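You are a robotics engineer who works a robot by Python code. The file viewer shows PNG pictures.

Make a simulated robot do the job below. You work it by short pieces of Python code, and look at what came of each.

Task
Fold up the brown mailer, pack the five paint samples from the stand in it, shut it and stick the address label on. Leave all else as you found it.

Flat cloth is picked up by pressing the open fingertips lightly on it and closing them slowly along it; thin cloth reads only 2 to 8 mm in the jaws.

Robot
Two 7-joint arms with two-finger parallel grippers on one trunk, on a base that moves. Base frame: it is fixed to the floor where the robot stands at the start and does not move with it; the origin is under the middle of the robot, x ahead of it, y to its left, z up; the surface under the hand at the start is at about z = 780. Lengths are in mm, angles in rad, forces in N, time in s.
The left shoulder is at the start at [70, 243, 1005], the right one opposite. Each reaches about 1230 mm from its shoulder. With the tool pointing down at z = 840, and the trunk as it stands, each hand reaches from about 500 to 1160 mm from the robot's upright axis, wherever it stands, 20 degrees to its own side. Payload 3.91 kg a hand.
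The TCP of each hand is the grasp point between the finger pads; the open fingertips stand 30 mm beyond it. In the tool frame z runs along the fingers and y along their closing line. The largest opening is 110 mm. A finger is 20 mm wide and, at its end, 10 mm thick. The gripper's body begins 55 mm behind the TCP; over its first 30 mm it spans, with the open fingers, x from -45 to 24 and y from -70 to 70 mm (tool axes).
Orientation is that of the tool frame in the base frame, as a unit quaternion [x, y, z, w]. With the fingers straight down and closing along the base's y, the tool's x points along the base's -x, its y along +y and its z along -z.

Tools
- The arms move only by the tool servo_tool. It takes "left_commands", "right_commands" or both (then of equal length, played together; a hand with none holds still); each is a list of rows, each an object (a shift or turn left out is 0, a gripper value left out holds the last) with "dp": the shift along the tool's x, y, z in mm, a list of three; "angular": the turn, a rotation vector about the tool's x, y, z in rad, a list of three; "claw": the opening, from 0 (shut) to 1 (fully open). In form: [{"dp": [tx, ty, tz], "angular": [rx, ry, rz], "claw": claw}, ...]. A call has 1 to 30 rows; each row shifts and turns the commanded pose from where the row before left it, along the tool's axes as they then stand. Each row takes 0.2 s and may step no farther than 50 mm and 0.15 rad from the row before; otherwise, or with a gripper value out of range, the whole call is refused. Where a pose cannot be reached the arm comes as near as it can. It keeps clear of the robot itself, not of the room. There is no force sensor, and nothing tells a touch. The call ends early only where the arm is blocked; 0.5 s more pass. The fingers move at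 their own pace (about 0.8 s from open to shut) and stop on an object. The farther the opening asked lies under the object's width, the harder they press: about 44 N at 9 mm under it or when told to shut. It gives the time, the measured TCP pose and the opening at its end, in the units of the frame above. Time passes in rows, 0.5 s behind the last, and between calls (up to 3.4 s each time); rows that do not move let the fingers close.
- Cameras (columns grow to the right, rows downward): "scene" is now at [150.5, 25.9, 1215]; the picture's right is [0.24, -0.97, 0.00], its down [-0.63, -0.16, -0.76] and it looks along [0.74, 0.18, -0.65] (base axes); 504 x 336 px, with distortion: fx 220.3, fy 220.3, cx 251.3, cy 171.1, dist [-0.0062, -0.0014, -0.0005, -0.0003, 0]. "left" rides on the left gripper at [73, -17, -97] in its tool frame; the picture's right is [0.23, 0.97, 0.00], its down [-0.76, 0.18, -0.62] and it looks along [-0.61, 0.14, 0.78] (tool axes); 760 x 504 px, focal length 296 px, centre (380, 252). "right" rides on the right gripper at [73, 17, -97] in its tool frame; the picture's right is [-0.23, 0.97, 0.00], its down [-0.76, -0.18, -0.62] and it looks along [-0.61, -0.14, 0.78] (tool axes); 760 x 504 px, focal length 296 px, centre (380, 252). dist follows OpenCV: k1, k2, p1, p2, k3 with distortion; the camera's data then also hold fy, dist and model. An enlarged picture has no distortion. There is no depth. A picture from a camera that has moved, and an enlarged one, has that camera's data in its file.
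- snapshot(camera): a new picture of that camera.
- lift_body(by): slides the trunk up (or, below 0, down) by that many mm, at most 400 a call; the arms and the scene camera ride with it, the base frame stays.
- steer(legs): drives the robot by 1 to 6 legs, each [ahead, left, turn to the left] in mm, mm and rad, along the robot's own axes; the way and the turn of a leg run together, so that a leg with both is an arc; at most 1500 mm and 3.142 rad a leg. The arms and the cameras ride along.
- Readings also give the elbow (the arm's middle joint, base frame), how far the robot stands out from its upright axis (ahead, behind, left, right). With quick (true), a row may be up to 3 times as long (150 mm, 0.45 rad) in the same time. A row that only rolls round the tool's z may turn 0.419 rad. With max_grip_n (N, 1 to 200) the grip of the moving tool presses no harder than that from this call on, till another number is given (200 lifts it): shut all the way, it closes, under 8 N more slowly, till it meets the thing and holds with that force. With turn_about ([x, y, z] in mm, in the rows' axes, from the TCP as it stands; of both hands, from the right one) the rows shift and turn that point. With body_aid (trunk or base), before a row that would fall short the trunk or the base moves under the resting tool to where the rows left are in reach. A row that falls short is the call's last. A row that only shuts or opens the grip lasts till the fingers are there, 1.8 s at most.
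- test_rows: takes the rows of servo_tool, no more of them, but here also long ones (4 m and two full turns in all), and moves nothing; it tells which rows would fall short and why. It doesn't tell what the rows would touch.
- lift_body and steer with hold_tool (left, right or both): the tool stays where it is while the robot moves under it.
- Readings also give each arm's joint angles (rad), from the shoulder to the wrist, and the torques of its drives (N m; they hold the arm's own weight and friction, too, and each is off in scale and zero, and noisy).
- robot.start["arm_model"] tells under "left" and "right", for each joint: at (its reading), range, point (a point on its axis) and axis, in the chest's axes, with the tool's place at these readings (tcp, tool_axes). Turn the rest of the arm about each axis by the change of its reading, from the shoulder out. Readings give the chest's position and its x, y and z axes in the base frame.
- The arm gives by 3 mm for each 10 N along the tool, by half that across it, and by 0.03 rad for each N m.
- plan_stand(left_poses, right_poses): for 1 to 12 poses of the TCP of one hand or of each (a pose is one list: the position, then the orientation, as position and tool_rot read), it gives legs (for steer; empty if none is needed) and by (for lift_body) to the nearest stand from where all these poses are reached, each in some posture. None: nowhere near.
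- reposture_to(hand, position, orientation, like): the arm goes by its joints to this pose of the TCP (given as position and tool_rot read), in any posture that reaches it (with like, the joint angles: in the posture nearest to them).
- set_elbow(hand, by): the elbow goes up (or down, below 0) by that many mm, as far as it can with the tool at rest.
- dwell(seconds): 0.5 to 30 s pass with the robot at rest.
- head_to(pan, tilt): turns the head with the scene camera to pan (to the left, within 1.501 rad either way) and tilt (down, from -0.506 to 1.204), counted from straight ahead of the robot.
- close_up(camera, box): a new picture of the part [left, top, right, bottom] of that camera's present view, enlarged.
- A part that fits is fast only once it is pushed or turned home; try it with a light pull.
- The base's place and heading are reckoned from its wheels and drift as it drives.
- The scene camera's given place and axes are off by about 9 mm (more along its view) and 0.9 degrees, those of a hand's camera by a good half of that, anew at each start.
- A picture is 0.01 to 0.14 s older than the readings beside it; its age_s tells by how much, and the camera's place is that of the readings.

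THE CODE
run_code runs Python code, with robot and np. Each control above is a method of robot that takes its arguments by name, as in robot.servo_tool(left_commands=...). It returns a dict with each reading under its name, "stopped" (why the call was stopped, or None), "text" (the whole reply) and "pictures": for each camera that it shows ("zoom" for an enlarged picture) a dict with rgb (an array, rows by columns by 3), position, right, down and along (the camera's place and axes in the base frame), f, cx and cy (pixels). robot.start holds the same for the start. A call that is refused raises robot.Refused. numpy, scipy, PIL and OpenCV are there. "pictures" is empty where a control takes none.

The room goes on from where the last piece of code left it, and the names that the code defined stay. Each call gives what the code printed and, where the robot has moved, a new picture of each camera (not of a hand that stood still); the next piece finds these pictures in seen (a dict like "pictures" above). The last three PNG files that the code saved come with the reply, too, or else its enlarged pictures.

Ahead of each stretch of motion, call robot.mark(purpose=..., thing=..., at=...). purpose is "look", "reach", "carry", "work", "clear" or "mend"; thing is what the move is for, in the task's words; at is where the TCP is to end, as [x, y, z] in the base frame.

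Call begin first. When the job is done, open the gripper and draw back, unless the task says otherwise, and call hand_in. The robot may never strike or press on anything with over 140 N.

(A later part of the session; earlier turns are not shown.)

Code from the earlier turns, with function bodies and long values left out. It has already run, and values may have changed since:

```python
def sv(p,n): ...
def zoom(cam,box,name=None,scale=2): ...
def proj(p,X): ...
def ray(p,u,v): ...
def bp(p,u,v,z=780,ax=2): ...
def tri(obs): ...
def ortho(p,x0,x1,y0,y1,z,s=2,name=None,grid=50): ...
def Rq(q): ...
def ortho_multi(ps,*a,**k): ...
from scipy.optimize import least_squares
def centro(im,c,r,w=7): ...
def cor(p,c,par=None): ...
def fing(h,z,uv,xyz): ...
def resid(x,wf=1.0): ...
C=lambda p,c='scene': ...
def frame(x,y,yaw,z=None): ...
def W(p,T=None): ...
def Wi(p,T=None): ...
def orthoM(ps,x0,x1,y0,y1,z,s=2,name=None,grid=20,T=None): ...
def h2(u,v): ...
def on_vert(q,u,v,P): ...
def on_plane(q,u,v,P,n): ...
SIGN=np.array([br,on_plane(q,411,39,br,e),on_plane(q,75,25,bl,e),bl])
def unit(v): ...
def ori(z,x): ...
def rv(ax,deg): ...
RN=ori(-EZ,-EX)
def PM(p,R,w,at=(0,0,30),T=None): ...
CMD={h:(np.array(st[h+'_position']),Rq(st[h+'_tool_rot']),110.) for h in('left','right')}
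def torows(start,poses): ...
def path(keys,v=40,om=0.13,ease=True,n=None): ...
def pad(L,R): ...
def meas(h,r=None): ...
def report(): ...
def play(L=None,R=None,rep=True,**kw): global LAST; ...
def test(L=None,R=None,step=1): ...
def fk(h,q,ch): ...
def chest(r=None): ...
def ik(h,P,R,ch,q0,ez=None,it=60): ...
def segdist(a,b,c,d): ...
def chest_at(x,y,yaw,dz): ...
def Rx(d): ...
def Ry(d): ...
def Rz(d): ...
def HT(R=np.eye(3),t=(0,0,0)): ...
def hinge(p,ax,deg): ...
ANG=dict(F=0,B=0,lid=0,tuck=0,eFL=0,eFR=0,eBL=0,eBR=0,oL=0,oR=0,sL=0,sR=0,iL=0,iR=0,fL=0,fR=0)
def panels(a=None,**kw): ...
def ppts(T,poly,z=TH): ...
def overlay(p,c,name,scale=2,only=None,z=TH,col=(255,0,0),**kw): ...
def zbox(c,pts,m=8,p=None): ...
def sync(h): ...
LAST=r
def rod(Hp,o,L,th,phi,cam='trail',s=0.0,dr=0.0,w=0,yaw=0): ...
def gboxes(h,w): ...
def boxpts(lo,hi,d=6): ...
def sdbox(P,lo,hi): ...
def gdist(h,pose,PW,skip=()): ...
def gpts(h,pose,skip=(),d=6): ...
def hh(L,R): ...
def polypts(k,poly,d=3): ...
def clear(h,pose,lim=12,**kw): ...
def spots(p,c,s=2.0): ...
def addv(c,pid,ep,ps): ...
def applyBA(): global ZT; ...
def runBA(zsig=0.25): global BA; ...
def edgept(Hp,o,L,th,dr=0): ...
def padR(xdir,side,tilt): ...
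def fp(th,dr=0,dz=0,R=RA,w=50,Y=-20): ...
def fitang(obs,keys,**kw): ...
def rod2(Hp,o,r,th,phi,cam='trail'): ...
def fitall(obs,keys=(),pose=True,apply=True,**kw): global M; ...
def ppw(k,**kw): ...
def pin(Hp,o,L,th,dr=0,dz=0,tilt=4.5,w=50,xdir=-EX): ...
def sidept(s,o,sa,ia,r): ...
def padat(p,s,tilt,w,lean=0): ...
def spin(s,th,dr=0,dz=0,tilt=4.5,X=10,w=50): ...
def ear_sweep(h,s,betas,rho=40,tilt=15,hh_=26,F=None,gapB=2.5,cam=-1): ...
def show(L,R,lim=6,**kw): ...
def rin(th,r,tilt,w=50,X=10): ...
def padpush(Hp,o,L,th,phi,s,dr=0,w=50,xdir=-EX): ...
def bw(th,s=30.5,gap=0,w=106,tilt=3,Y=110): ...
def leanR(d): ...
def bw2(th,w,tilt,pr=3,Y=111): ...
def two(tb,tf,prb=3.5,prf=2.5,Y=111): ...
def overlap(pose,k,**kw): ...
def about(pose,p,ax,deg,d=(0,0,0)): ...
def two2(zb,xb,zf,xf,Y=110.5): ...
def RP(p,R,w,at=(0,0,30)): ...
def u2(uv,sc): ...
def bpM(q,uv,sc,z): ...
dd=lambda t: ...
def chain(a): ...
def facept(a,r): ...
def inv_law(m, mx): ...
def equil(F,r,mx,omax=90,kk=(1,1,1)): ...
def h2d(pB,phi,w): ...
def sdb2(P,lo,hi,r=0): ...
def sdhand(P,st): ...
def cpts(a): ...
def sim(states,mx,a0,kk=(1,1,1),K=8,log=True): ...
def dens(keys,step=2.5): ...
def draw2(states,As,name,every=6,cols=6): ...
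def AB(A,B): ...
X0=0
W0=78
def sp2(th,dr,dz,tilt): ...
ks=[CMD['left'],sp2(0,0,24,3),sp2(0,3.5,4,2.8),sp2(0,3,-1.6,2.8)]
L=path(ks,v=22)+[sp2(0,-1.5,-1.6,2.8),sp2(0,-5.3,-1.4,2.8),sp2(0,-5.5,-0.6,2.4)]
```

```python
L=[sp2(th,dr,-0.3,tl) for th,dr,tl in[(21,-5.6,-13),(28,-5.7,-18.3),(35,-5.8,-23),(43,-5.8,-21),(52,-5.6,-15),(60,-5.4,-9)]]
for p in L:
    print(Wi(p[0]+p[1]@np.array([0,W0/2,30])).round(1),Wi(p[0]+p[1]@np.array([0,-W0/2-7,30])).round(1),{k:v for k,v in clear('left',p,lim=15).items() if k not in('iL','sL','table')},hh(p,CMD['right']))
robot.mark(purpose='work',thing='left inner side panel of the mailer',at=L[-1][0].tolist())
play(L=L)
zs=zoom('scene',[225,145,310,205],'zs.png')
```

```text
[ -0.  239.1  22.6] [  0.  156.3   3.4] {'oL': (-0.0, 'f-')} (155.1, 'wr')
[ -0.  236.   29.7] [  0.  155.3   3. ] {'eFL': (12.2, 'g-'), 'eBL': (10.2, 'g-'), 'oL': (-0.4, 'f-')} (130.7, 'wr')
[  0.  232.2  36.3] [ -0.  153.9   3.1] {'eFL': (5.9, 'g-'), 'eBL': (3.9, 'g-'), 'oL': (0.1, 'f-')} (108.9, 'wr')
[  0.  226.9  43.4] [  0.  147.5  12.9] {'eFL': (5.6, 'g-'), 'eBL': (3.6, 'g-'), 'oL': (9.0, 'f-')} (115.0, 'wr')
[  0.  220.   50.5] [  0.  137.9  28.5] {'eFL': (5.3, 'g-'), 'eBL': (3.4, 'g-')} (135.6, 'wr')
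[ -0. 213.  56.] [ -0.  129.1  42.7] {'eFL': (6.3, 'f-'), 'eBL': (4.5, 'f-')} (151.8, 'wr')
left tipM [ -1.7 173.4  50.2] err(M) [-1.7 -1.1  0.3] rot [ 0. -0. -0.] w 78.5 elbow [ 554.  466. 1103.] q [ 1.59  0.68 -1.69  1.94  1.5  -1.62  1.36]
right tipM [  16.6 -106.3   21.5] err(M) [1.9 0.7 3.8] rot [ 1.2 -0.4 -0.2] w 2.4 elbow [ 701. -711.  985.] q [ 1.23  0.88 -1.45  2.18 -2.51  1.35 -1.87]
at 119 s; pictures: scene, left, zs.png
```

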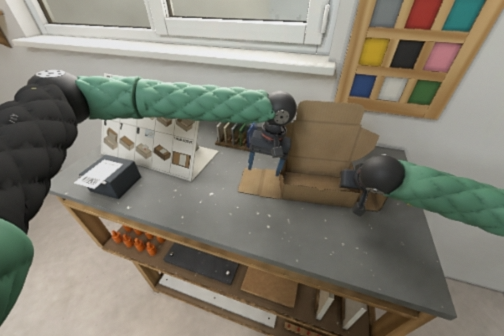

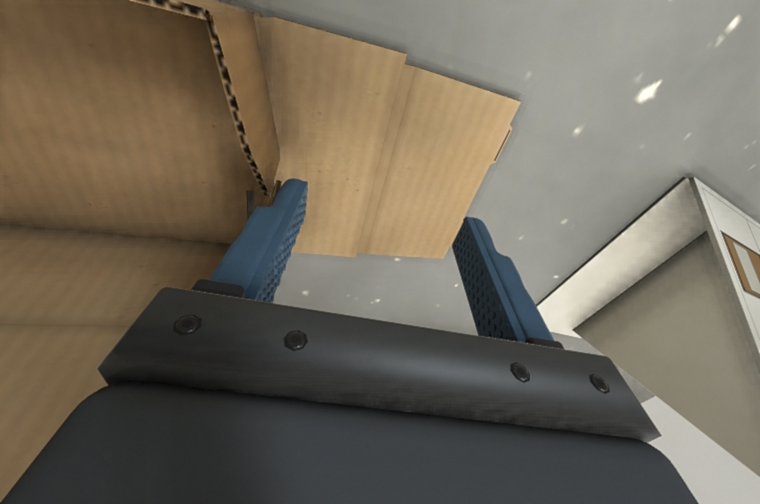

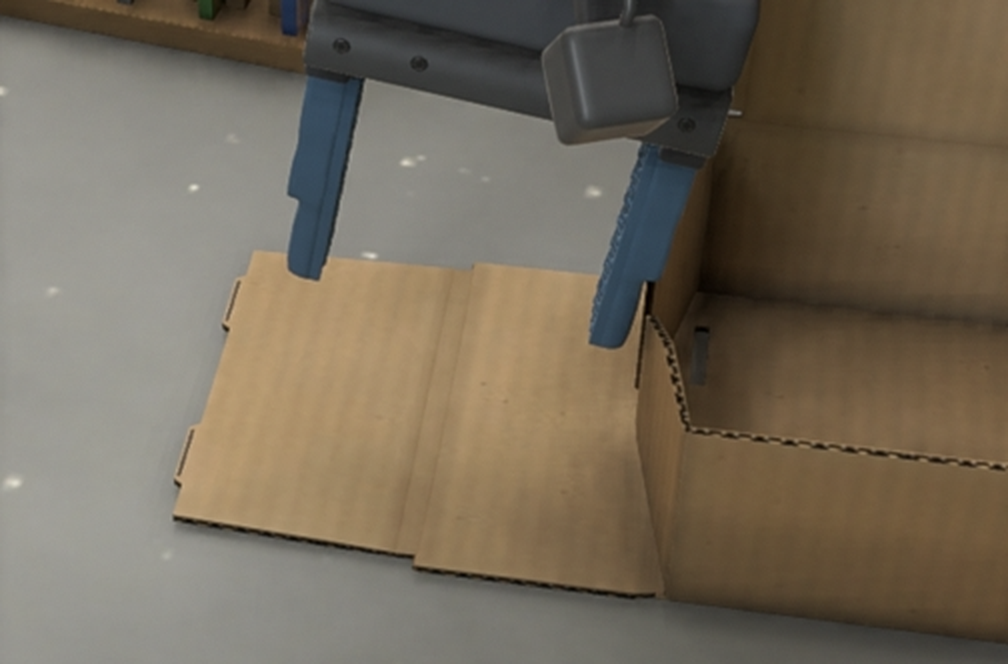

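```python
P,Rm,w=meas('left')
def toolcam(box):
    q=cor(zoom('left',box),'left'); return q
qa=toolcam([400,170,500,270]); qb=toolcam([420,170,520,270])
def solve_edge(q,uv1,uv2,sep=43.4):
    def res(x):
        a=P+Rm@np.array([x[0]+sep/2,x[1],x[2]]); b=P+Rm@np.array([x[0]-sep/2,x[1]+x[3],x[2]])
        return np.r_[proj(q,a)-u2(uv1,2),proj(q,b)-u2(uv2,2)]
    s=least_squares(res,[0,25,28,0]); return s.x.round(2)
print('free ',solve_edge(qa,(681,179),(398,880)))
print('th0  ',solve_edge(qa,(757,209),(461,905)))
print('th6  ',solve_edge(qa,(759,209),(463,905)))
print('th16 ',solve_edge(qb,(820,299),(485,972)))
def fing(q,uv1,uv2,sep):
    return solve_edge(q,uv1,uv2,sep)
for sep in(20,19,18): print('pad',sep,fing(qa,(677,412),(541,712),sep),fing(qb,(738,470),(586,772),sep))
pl=robot.snapshot(camera='left')['pictures']['left']
zl=zoom('left',[340,30,540,270]); overlay(zl,'left','zl.png')
```

```text
free  [ 0.88 20.93 27.54 -0.01]
th0   [ 0.64 24.61 26.71 -0.05]
th6   [ 0.66 24.7  26.72 -0.03]
th16  [-0.5  38.14 26.04 -0.08]
pad 20 [-3.19 27.97 35.19 -0.45] [-1.05 40.63 31.03 -0.11]
pad 19 [ 0.84 25.54 28.49 -0.43] [ 2.86 37.56 24.53 -0.11]
pad 18 [ 4.86 23.11 21.78 -0.41] [ 6.78 34.5  18.03 -0.1 ]
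at 119 s; pictures: zl.png
```

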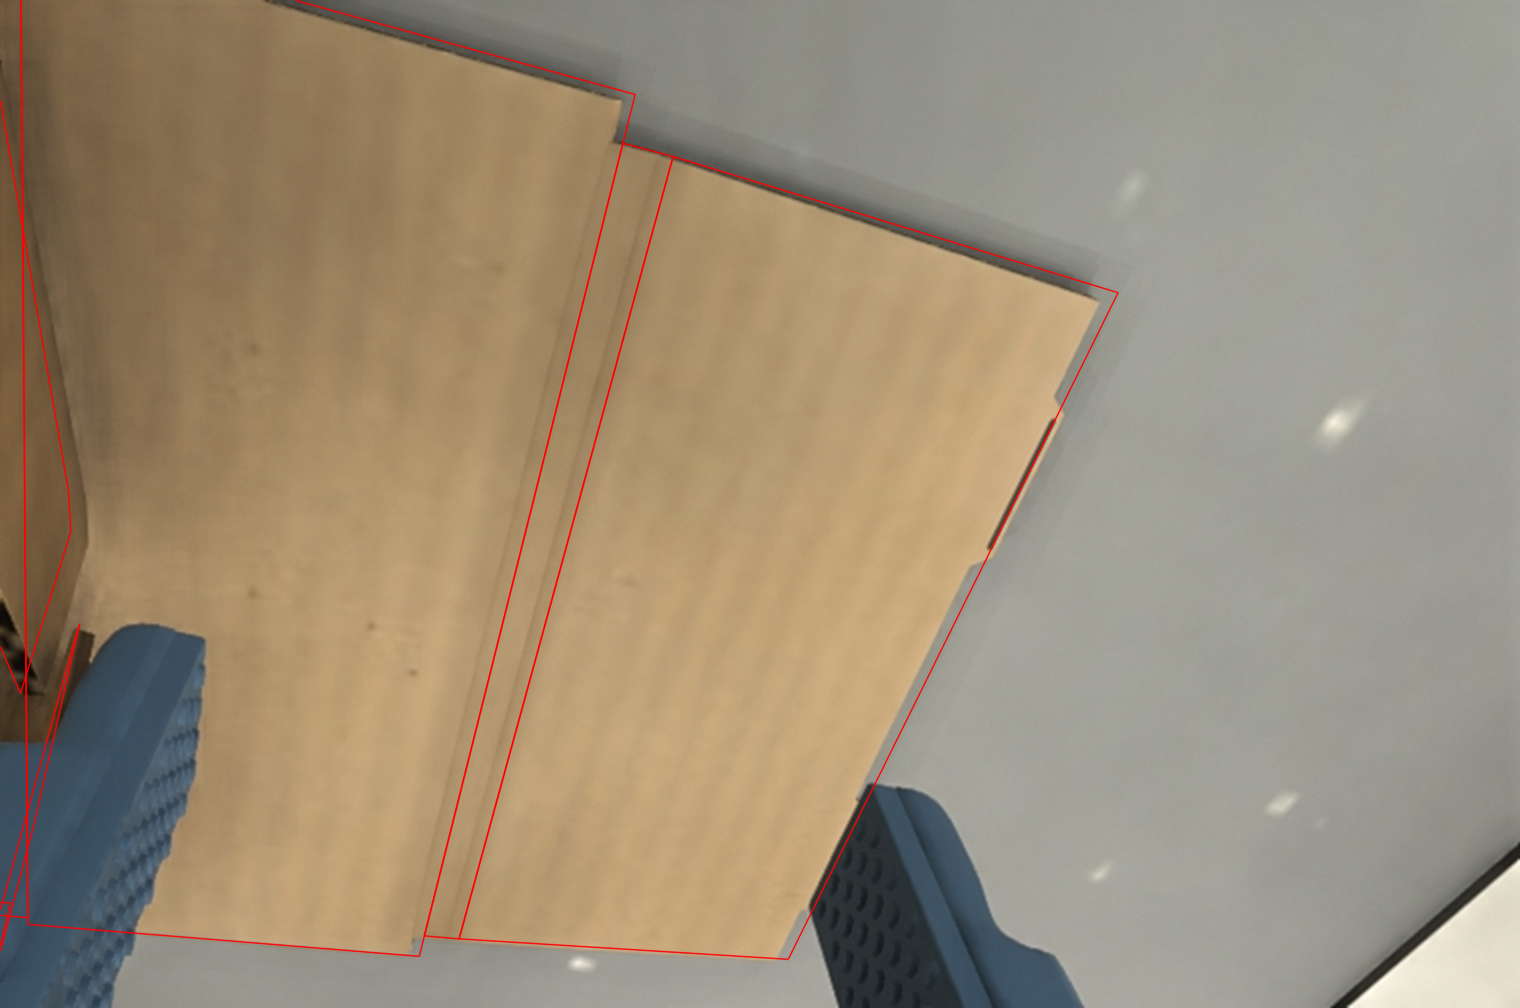

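```python
q=cor(zl,'left')
for uv in[(1099,300),(1055,398),(970,566),(621,101),(412,953),(614,141)]: print(uv,bpM(q,uv,2,2.8).round(1))
zs=zoom('scene',[225,130,395,240]); overlay(zs,'scene','zs.png',scale=3)
report()
```

```text
(1099, 300) [-59.6 247.    2.8]
(1055, 398) [-46.5 247.6   2.8]
(970, 566) [-20.8 247.1   2.8]
(621, 101) [-67.  175.2   2.8]
(412, 953) [ 67.6 175.2   2.8]
(614, 141) [-62.9 175.5   2.8]
left tipM [ -1.7 173.4  50.2] err(M) [-1.7 -1.1  0.3] rot [ 0. -0. -0.] w 78.5 elbow [ 554.  466. 1103.] q [ 1.59  0.68 -1.69  1.94  1.5  -1.62  1.36]
right tipM [  16.6 -106.3   21.5] err(M) [1.9 0.7 3.8] rot [ 1.2 -0.4 -0.2] w 2.4 elbow [ 701. -711.  985.] q [ 1.23  0.88 -1.45  2.18 -2.51  1.35 -1.87]
at 119 s; pictures: zs.png
```

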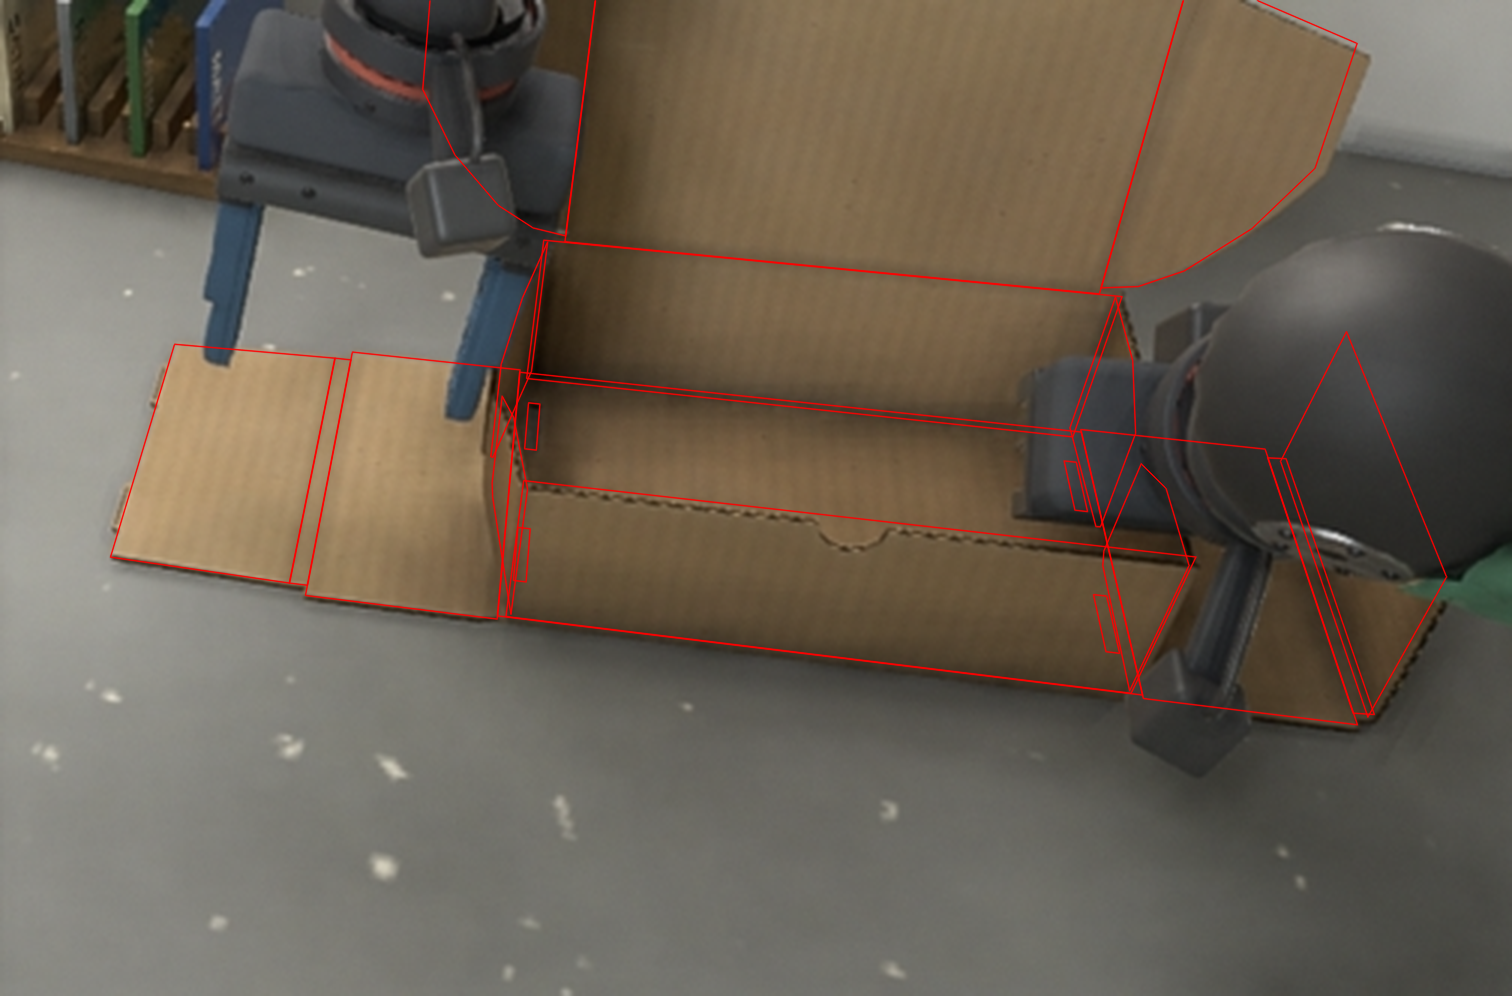

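```python
ks=[CMD['left'],sp2(0,-4,26,0),sp2(0,2.5,4,2.8),sp2(0,2,-1.6,3.0)]
L=path(ks,v=22)+[sp2(0,-3,-1.6,3.0),sp2(0,-7.5,-1.4,3.0),sp2(0,-8.3,-0.6,2.8)]
for th,dr,tl in[(3,-8.5,0.6),(6.5,-8.5,-1.8),(11,-8.5,-4.2),(16,-8.5,-4.5),(23,-8.5,-1)]: L.append(sp2(th,dr,-0.3,tl))
robot.mark(purpose='mend',thing='left inner side panel of the mailer',at=L[-1][0].tolist())
play(L=L)
z2=zoom('left',[420,170,520,270],'z2.png'); zs=zoom('scene',[225,155,300,205],'zs.png')
```

```text
left tipM [ -0.9 200.5  23.3] err(M) [-0.9  3.3  0.5] rot [ 1.1 -0.2  0.1] w 79.8 elbow [ 517.  504. 1088.] q [ 1.54  0.77 -1.67  1.97  1.48 -1.5   1.3 ]
right tipM [  16.8 -108.4   20.7] err(M) [ 2.1 -1.7  3.1] rot [ 1.3 -0.3  0.5] w 2.6 elbow [ 697. -715.  986.] q [ 1.23  0.89 -1.45  2.18 -2.51  1.33 -1.88]
at 122 s; pictures: scene, left, z2.png, zs.png
```

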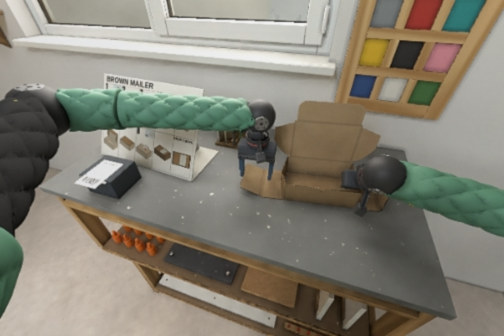

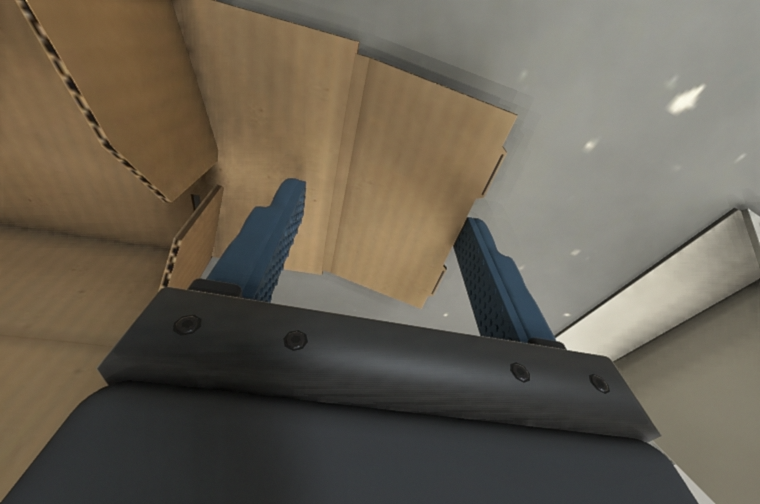

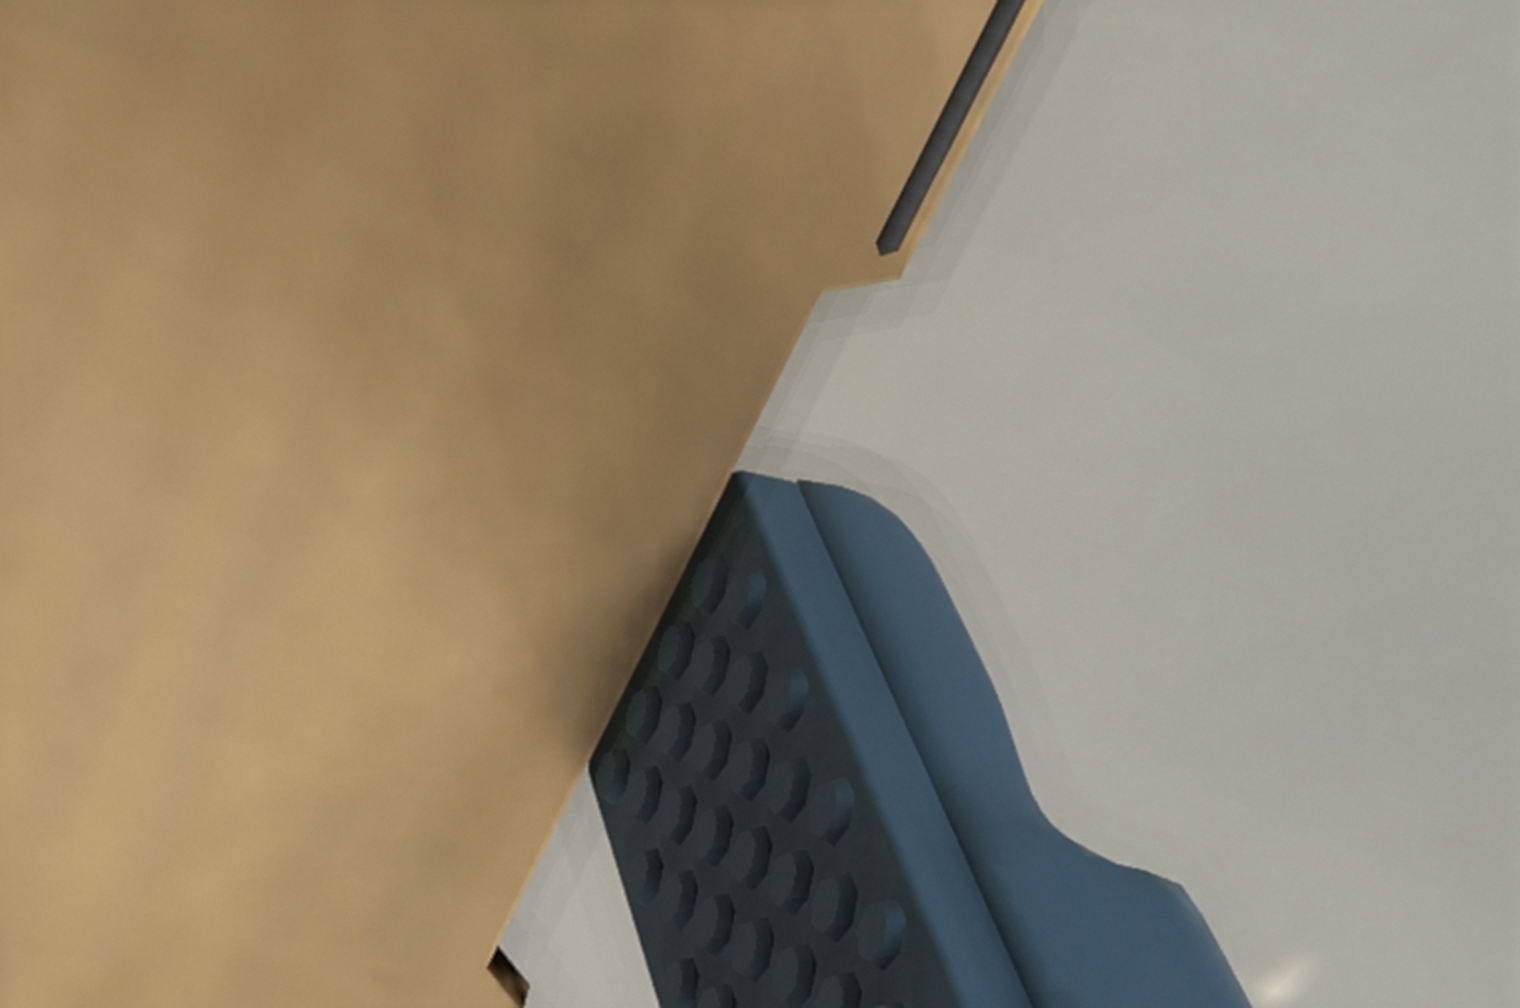

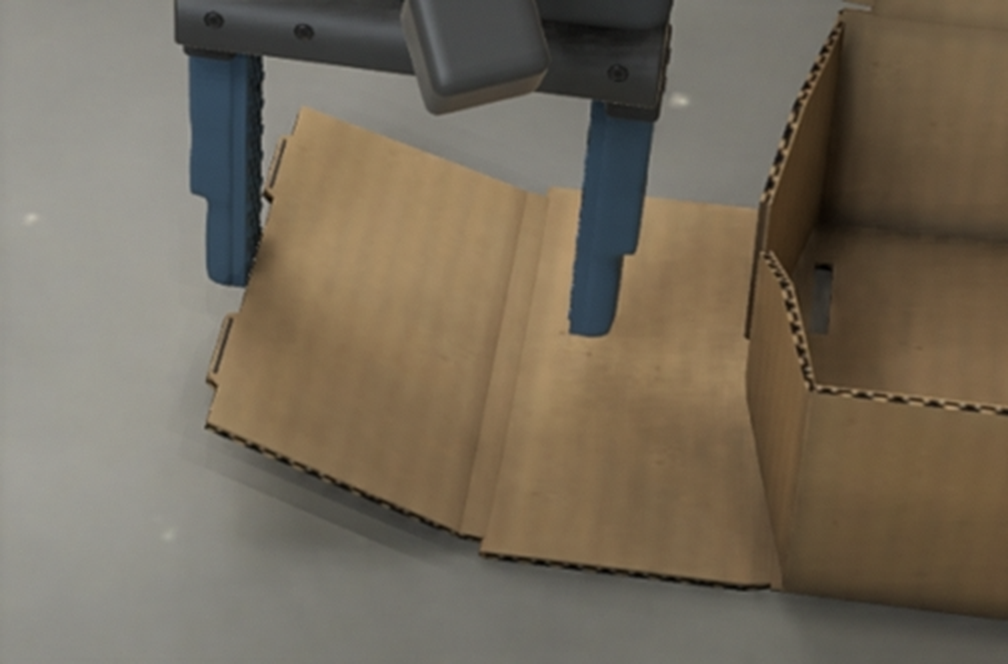

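```python
L=[sp2(th,dr,-0.3,tl) for th,dr,tl in[(28,-8.7,1),(35,-8.9,3),(43,-9,4.5),(52,-9,4.5),(60,-8.8,4.5),(65,-8.6,4.5)]]
for p in L:
    print(Wi(p[0]+p[1]@np.array([0,W0/2,30])).round(1),Wi(p[0]+p[1]@np.array([0,-W0/2-7,30])).round(1),{k:v for k,v in clear('left',p,lim=15).items() if k not in('iL','sL','table')})
L=[(a,b,c) for a,b,c in L]
L=[spin(1,th,dr=dr,dz=-0.3,tilt=tl,X=X0,w=w) for th,dr,tl,w in[(28,-8.7,1,78),(35,-8.9,3,76),(43,-9,4.5,72),(52,-9,4.5,67),(60,-8.8,4.5,62),(65,-8.6,4.5,60)]]
robot.mark(purpose='work',thing='left inner side panel of the mailer',at=L[-1][0].tolist())
play(L=L)
zs=zoom('scene',[225,145,310,205],'zs.png')
```

```text
[  0.  233.4  28.2] [ -0.  148.4  29.7] {}
[  0.  229.6  34.5] [  0.  144.7  39. ] {}
[  0.  224.5  41.2] [  0.  139.8  47.9] {}
[ -0.  217.9  47.8] [ -0.  133.2  54.5] {'eFL': (12.3, 'f-'), 'eBL': (10.7, 'f-')}
[  0.  211.3  53. ] [  0.  126.6  59.7] {'eFL': (8.0, 'f-'), 'eBL': (6.2, 'f-')}
[  0.  206.9  55.8] [ -0.  122.2  62.5] {'eFL': (7.7, 'f-'), 'eBL': (6.8, 'f-')}
left tipM [  0.5 178.1  61.9] err(M) [0.4 0.6 3.7] rot [ 0.9 -0.1  0.2] w 60.8 elbow [ 514.  505. 1091.] q [ 1.54  0.77 -1.61  1.98  1.54 -1.47  1.29]
right tipM [  15.6 -108.8   20.2] err(M) [ 0.9 -2.2  2.6] rot [ 1.5 -0.3  0.4] w 2.6 elbow [ 697. -715.  986.] q [ 1.23  0.88 -1.45  2.18 -2.51  1.33 -1.88]
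at 124 s; pictures: scene, left, zs.png
```

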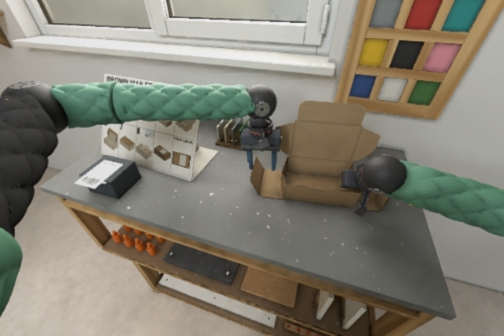

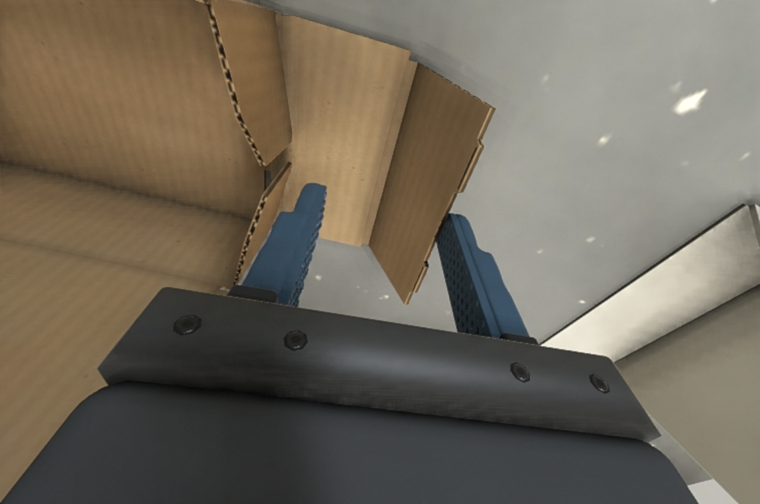

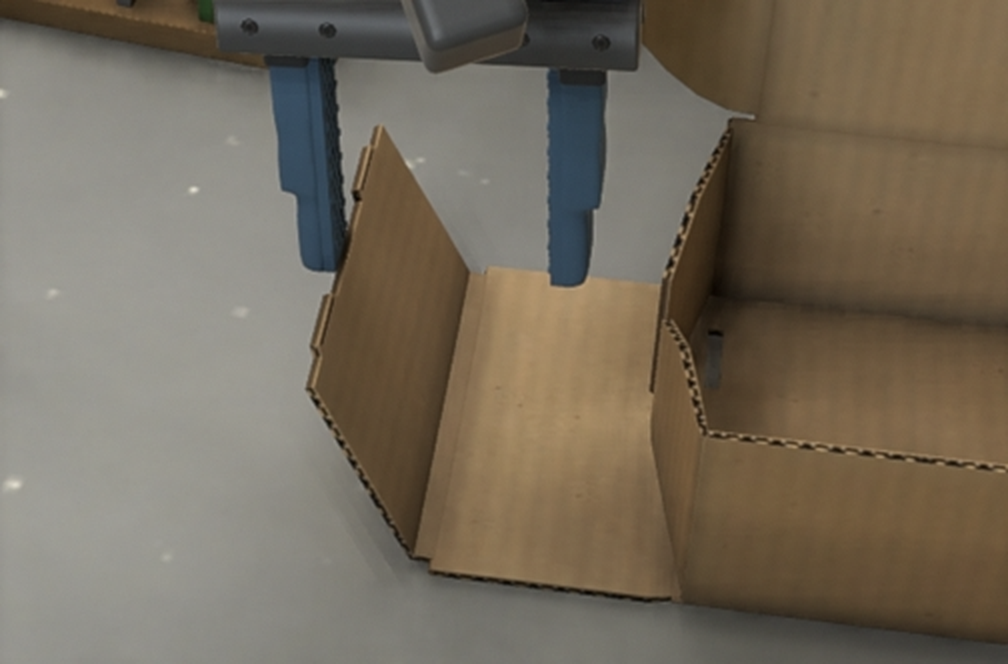

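```python
def side_pose(st,s=1,X=0,lean=0):
    "2D state (Y,z of inboard pad corner, tilt, opening) -> pose; s=+1 left side"
    R_=RN@Rx(s*st[2])@Ry(-lean); back=10*abs(np.sin(np.radians(lean)))
    return PM((X,s*st[0],st[1]),R_,max(st[3],0),at=(0,-s*max(st[3],0)/2,30+back))
SG=np.array(SIGN,float); t_=np.linspace(0,1,25)
SGP=np.array([(1-a)*((1-b)*SG[0]+b*SG[3])+a*((1-b)*SG[1]+b*SG[2]) for a in t_ for b in t_])
def armclear(h,poses,ez=None,obst=None):
    q=np.array(LAST[h+'_joint angles']); ch=chest(); out=[]; obst=SGP if obst is None else obst
    for p in poses:
        q,e,pts=ik(h,p[0],p[1],ch,q,ez=ez)
        t=np.linspace(0,1,20)[:,None]; fa=pts[3]+(pts[5]-pts[3])*t
        d=np.linalg.norm(fa[:,None]-obst[None],axis=2).min()-58
        out.append((round(float(d)),gdist(h,p,obst)[0],round(float(e),1),np.round(pts[3]).tolist(),np.round(q,2).tolist()))
    return out
ks=[CMD['left'],side_pose((158,70,9,52),lean=1),side_pose((222,72,24,20),lean=8),side_pose((260,46,36,4),lean=14),side_pose((262,24,41,2),lean=15)]
L=path(ks,v=30)
for p,a in zip(L,armclear('left',L,ez=1060)): print(Wi(p[0]+30*p[1][:,2]).round(),round(p[2]),clear('left',p,lim=12,iL=35,sL=3),a)
test(L=L)
```

```text
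[  0. 183.  66.] 53 {} (105, 135.1, 0.0, [498.0, 513.0, 1060.0], [1.45, 0.81, -1.5, 1.98, 1.52, -1.44, 1.25])
[  0. 199.  67.] 40 {} (101, 106.0, 0.0, [463.0, 537.0, 1060.0], [1.44, 0.89, -1.5, 2.02, 1.51, -1.32, 1.22])
[ -0. 221.  68.] 27 {} (93, 77.7, 0.0, [423.0, 559.0, 1060.0], [1.42, 0.97, -1.5, 2.06, 1.51, -1.19, 1.18])
[ -0. 240.  68.] 17 {} (81, 57.4, 0.0, [384.0, 576.0, 1060.0], [1.41, 1.05, -1.5, 2.09, 1.52, -1.06, 1.14])
[ -1. 258.  56.] 9 {} (70, 43.1, 0.0, [348.0, 589.0, 1060.0], [1.39, 1.12, -1.54, 2.1, 1.52, -0.9, 1.1])
[ -1. 264.  38.] 3 {} (59, 27.1, 0.0, [327.0, 596.0, 1060.0], [1.39, 1.16, -1.61, 2.1, 1.54, -0.73, 1.06])
[ -1. 264.  25.] 2 {} (51, 20.2, 0.0, [323.0, 597.0, 1060.0], [1.39, 1.17, -1.65, 2.1, 1.56, -0.65, 1.04])
n 7 step 1 every row is in reach
at 124 s; pictures: scene
```

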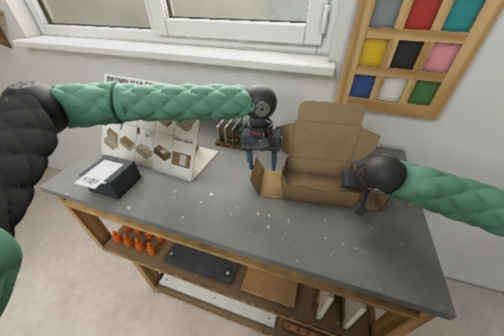

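```python
robot.mark(purpose='reach',thing='left side wall of the mailer',at=L[-1][0].tolist())
play(L=L)
zs=zoom('scene',[205,135,320,210]); overlay(zs,'scene','zs.png',scale=3,iL=25,sL=2)
pl=robot.snapshot(camera='left')['pictures']['left']; overlay(pl,'left','o1.png',iL=25,sL=2)
```

```text
left tipM [ -0.7 264.2  25.5] err(M) [ 0.  -0.1  0.2] rot [-0.2  0.2 -0. ] w 0.0 elbow [ 313.  598. 1033.] q [ 1.26  1.17 -1.49  2.12  1.52 -0.71  1.06]
right tipM [  16.  -103.9   20.3] err(M) [1.3 3.  2.7] rot [ 1.1 -0.2  0. ] w 2.5 elbow [ 699. -715.  980.] q [ 1.23  0.88 -1.46  2.18 -2.52  1.34 -1.87]
at 126 s; pictures: scene, right, left, zs.png, o1.png
```

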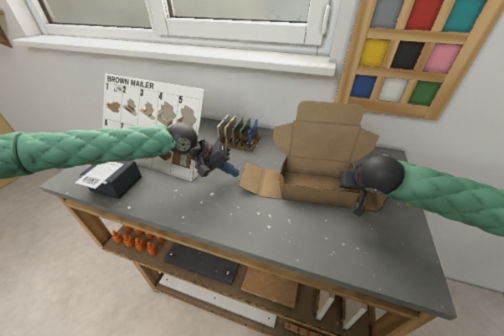

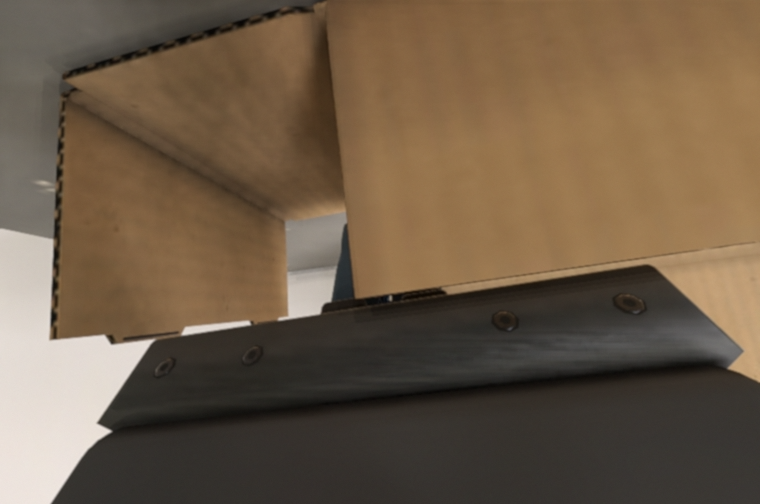

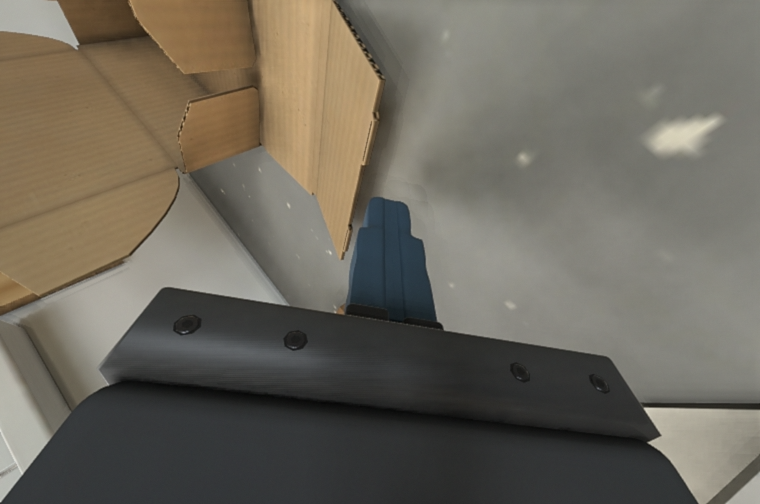

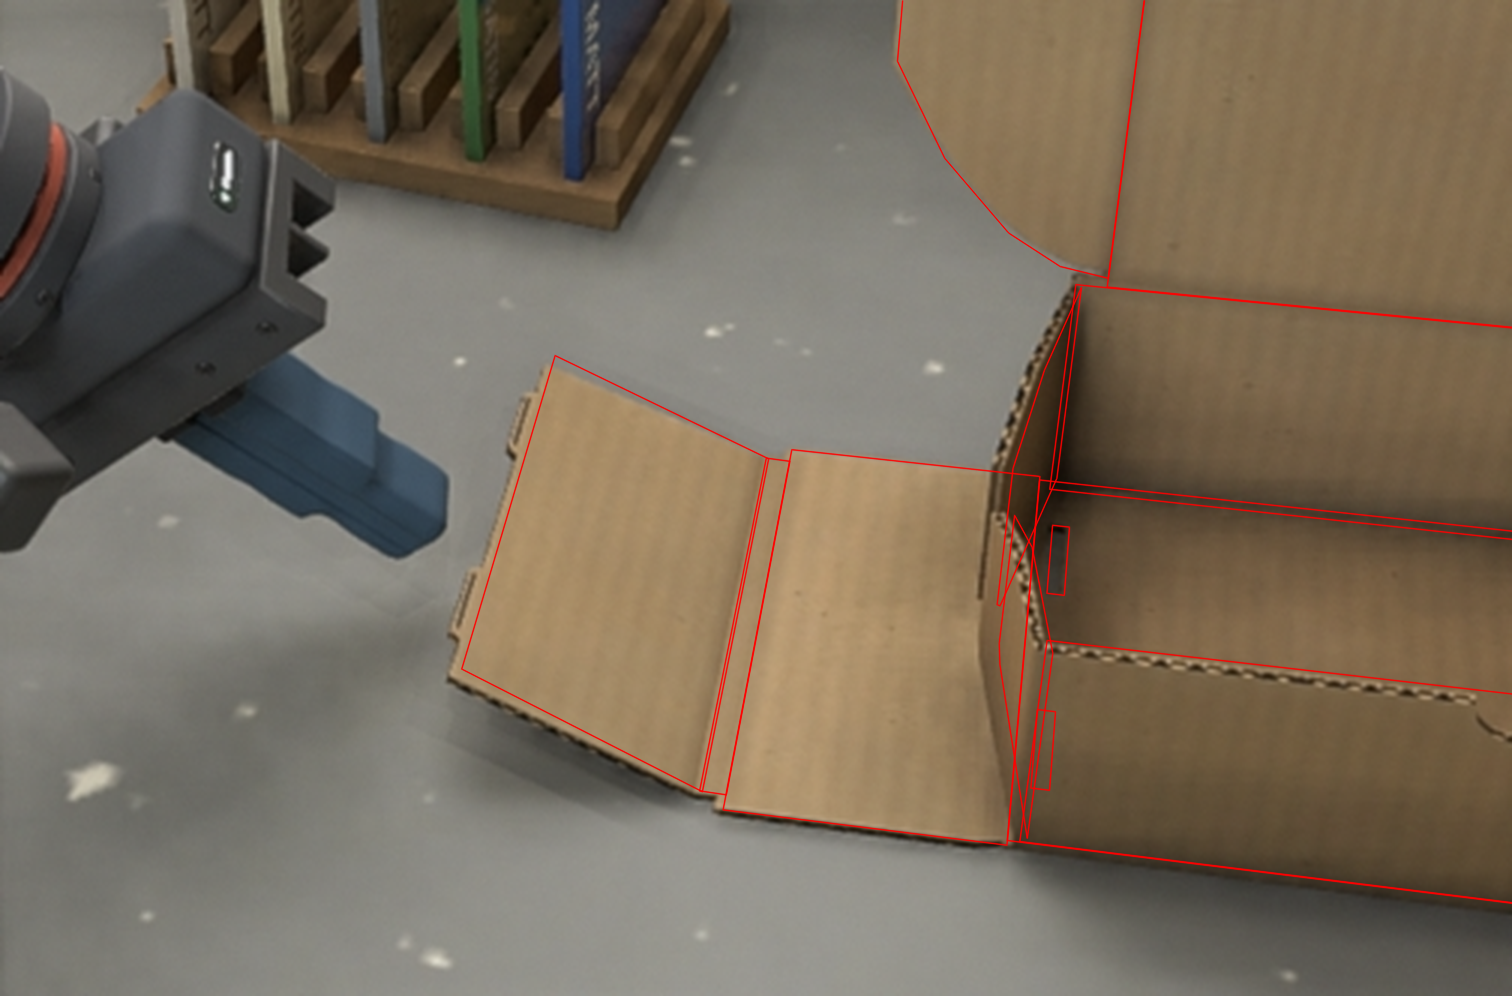

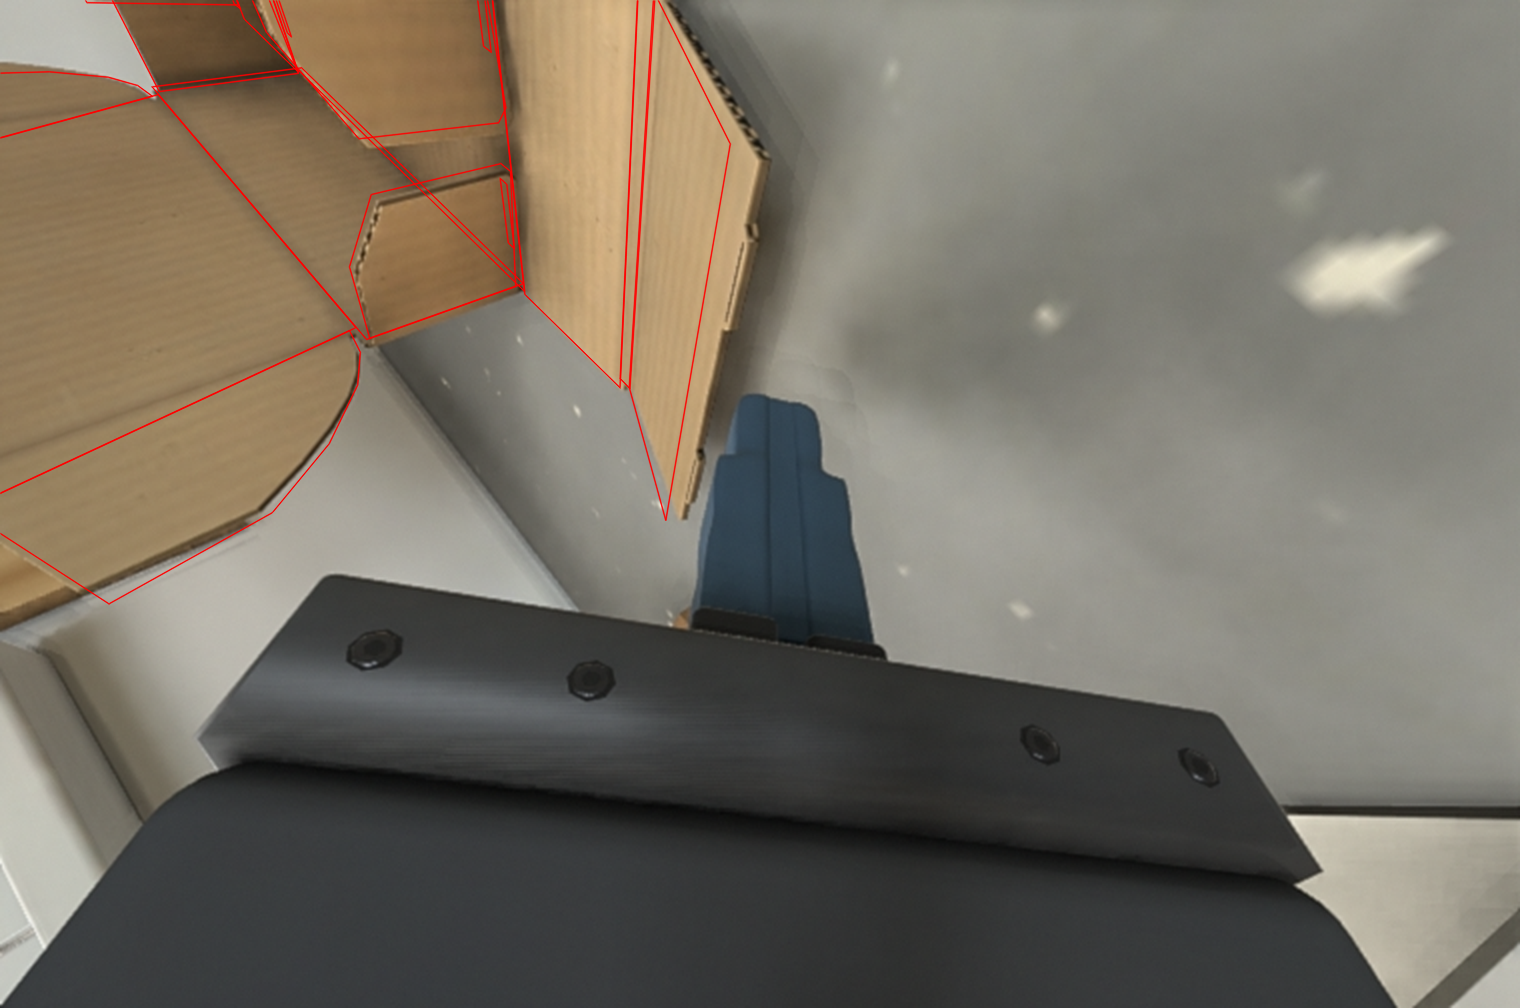

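```python
obs=[(pl,'left','iL',(-61,248.6,2.8),(763,157),2),(pl,'left','iL',(61,248.6,2.8),(682,519),2),(pl,'left','oL',(68,176.2,2.8),(622,386),2),(pl,'left','B',(133,105.4,1.4),(368,345),2),(pl,'left','oL',(68,108.5,2.8),(524,290),2),
(pl,'left','eFL',(-117,166.5,0),(367,147),2),(pl,'left','eBL',(117,166.5,1.4),(378,204),2),(pl,'left','B',(133,-105.4,1.4),(153,94),2),
(zs,'scene','iL',(-61,248.6,2.8),(450,675),3),(zs,'scene','iL',(61,248.6,2.8),(547,366),3),(zs,'scene','oL',(-68,176.2,2.8),(716,808),3),(zs,'scene','F',(-133,105.4,1.4),(1043,648),3),(zs,'scene','eFL',(-117,166.5,1.4),(998,518),3)]
fitall(obs,keys=['iL','F','B','eFL','eBL'],iL=22,sL=1)
ANG['sL']=1
KR=[(262,24,41,2),(254,13,42,2),(241,14,45,2),(234,33,47,2),(223,52,49,2),(201,67,50,2),(172,72,50,2),(143,76,50,6),(118,82,50,16),AB((111,62),(91,86)),AB((110.5,58),(76,82)),AB((110.5,53),(69,70)),AB((110.5,45),(69,53)),AB((110.5,34),(79,37)),AB((110.5,29),(92,29.5)),AB((110,29),(100,29))]
LE=[15,15,15,14,12,9,5,2]+[0]*8
KP=[side_pose(k,lean=l) for k,l in zip(KR,LE)]
L=path([CMD['left']]+KP[1:7],v=16)
for p,a in zip(L,armclear('left',L,ez=1030)): print(Wi(p[0]+30*p[1][:,2]).round(),round(p[2]),clear('left',p,lim=6),a[:2])
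```

```text
shift [-0.48  0.82 -0.38] {'iL': 21.4, 'F': 89.1, 'B': 86.6, 'eFL': 78.1, 'eBL': 77.2} res [-0.4 -0.4 -0.3  0.  -0.8  1.   0.8 -0.5  0.6  2.1  0.3 -0.8 -0.6  0.4  0.9 -2.5 -0.1  1.  -0.1  0.2  0.7 -0.2 -0.6 -0.2 -0.  -0.6]
M [875.6 -80.4] 15.99
[ -1. 259.  16.] 2 {} (44, 17.2)
[ -1. 244.  15.] 2 {'iL': (-3.9, 'f-'), 'table': 5.4} (40, 14.6)
[ -1. 238.  28.] 2 {'iL': (-4.1, 'f+')} (42, 16.5)
[ -1. 232.  43.] 2 {} (44, 19.1)
[ -0. 222.  55.] 2 {} (44, 21.8)
[ -0. 209.  65.] 2 {} (44, 26.3)
[ -0. 195.  69.] 2 {} (43, 29.2)
[ -0. 180.  71.] 2 {} (43, 31.1)
[ -0. 173.  72.] 2 {} (44, 32.0)
at 126 s; pictures: none, as the robot has not moved
```

```python
robot.mark(purpose='work',thing='left side wall of the mailer',at=L[-1][0].tolist())
play(L=L)
zs=zoom('scene',[225,130,320,205],'zs.png',scale=3)
```

```text
left tipM [ -0.5 172.6  71.2] err(M) [-0.3 -0.7 -0.6] rot [-0.1 -0.  -0.4] w 0.0 elbow [ 384.  575. 1020.] q [ 1.28  1.03 -1.43  2.04  1.81 -0.74  0.92]
right tipM [  17.6 -106.2   19.5] err(M) [1.8 1.4 1.9] rot [ 1.2 -0.2  0. ] w 2.5 elbow [ 702. -710.  983.] q [ 1.23  0.88 -1.46  2.18 -2.52  1.34 -1.87]
at 129 s; pictures: scene, left, zs.png
```

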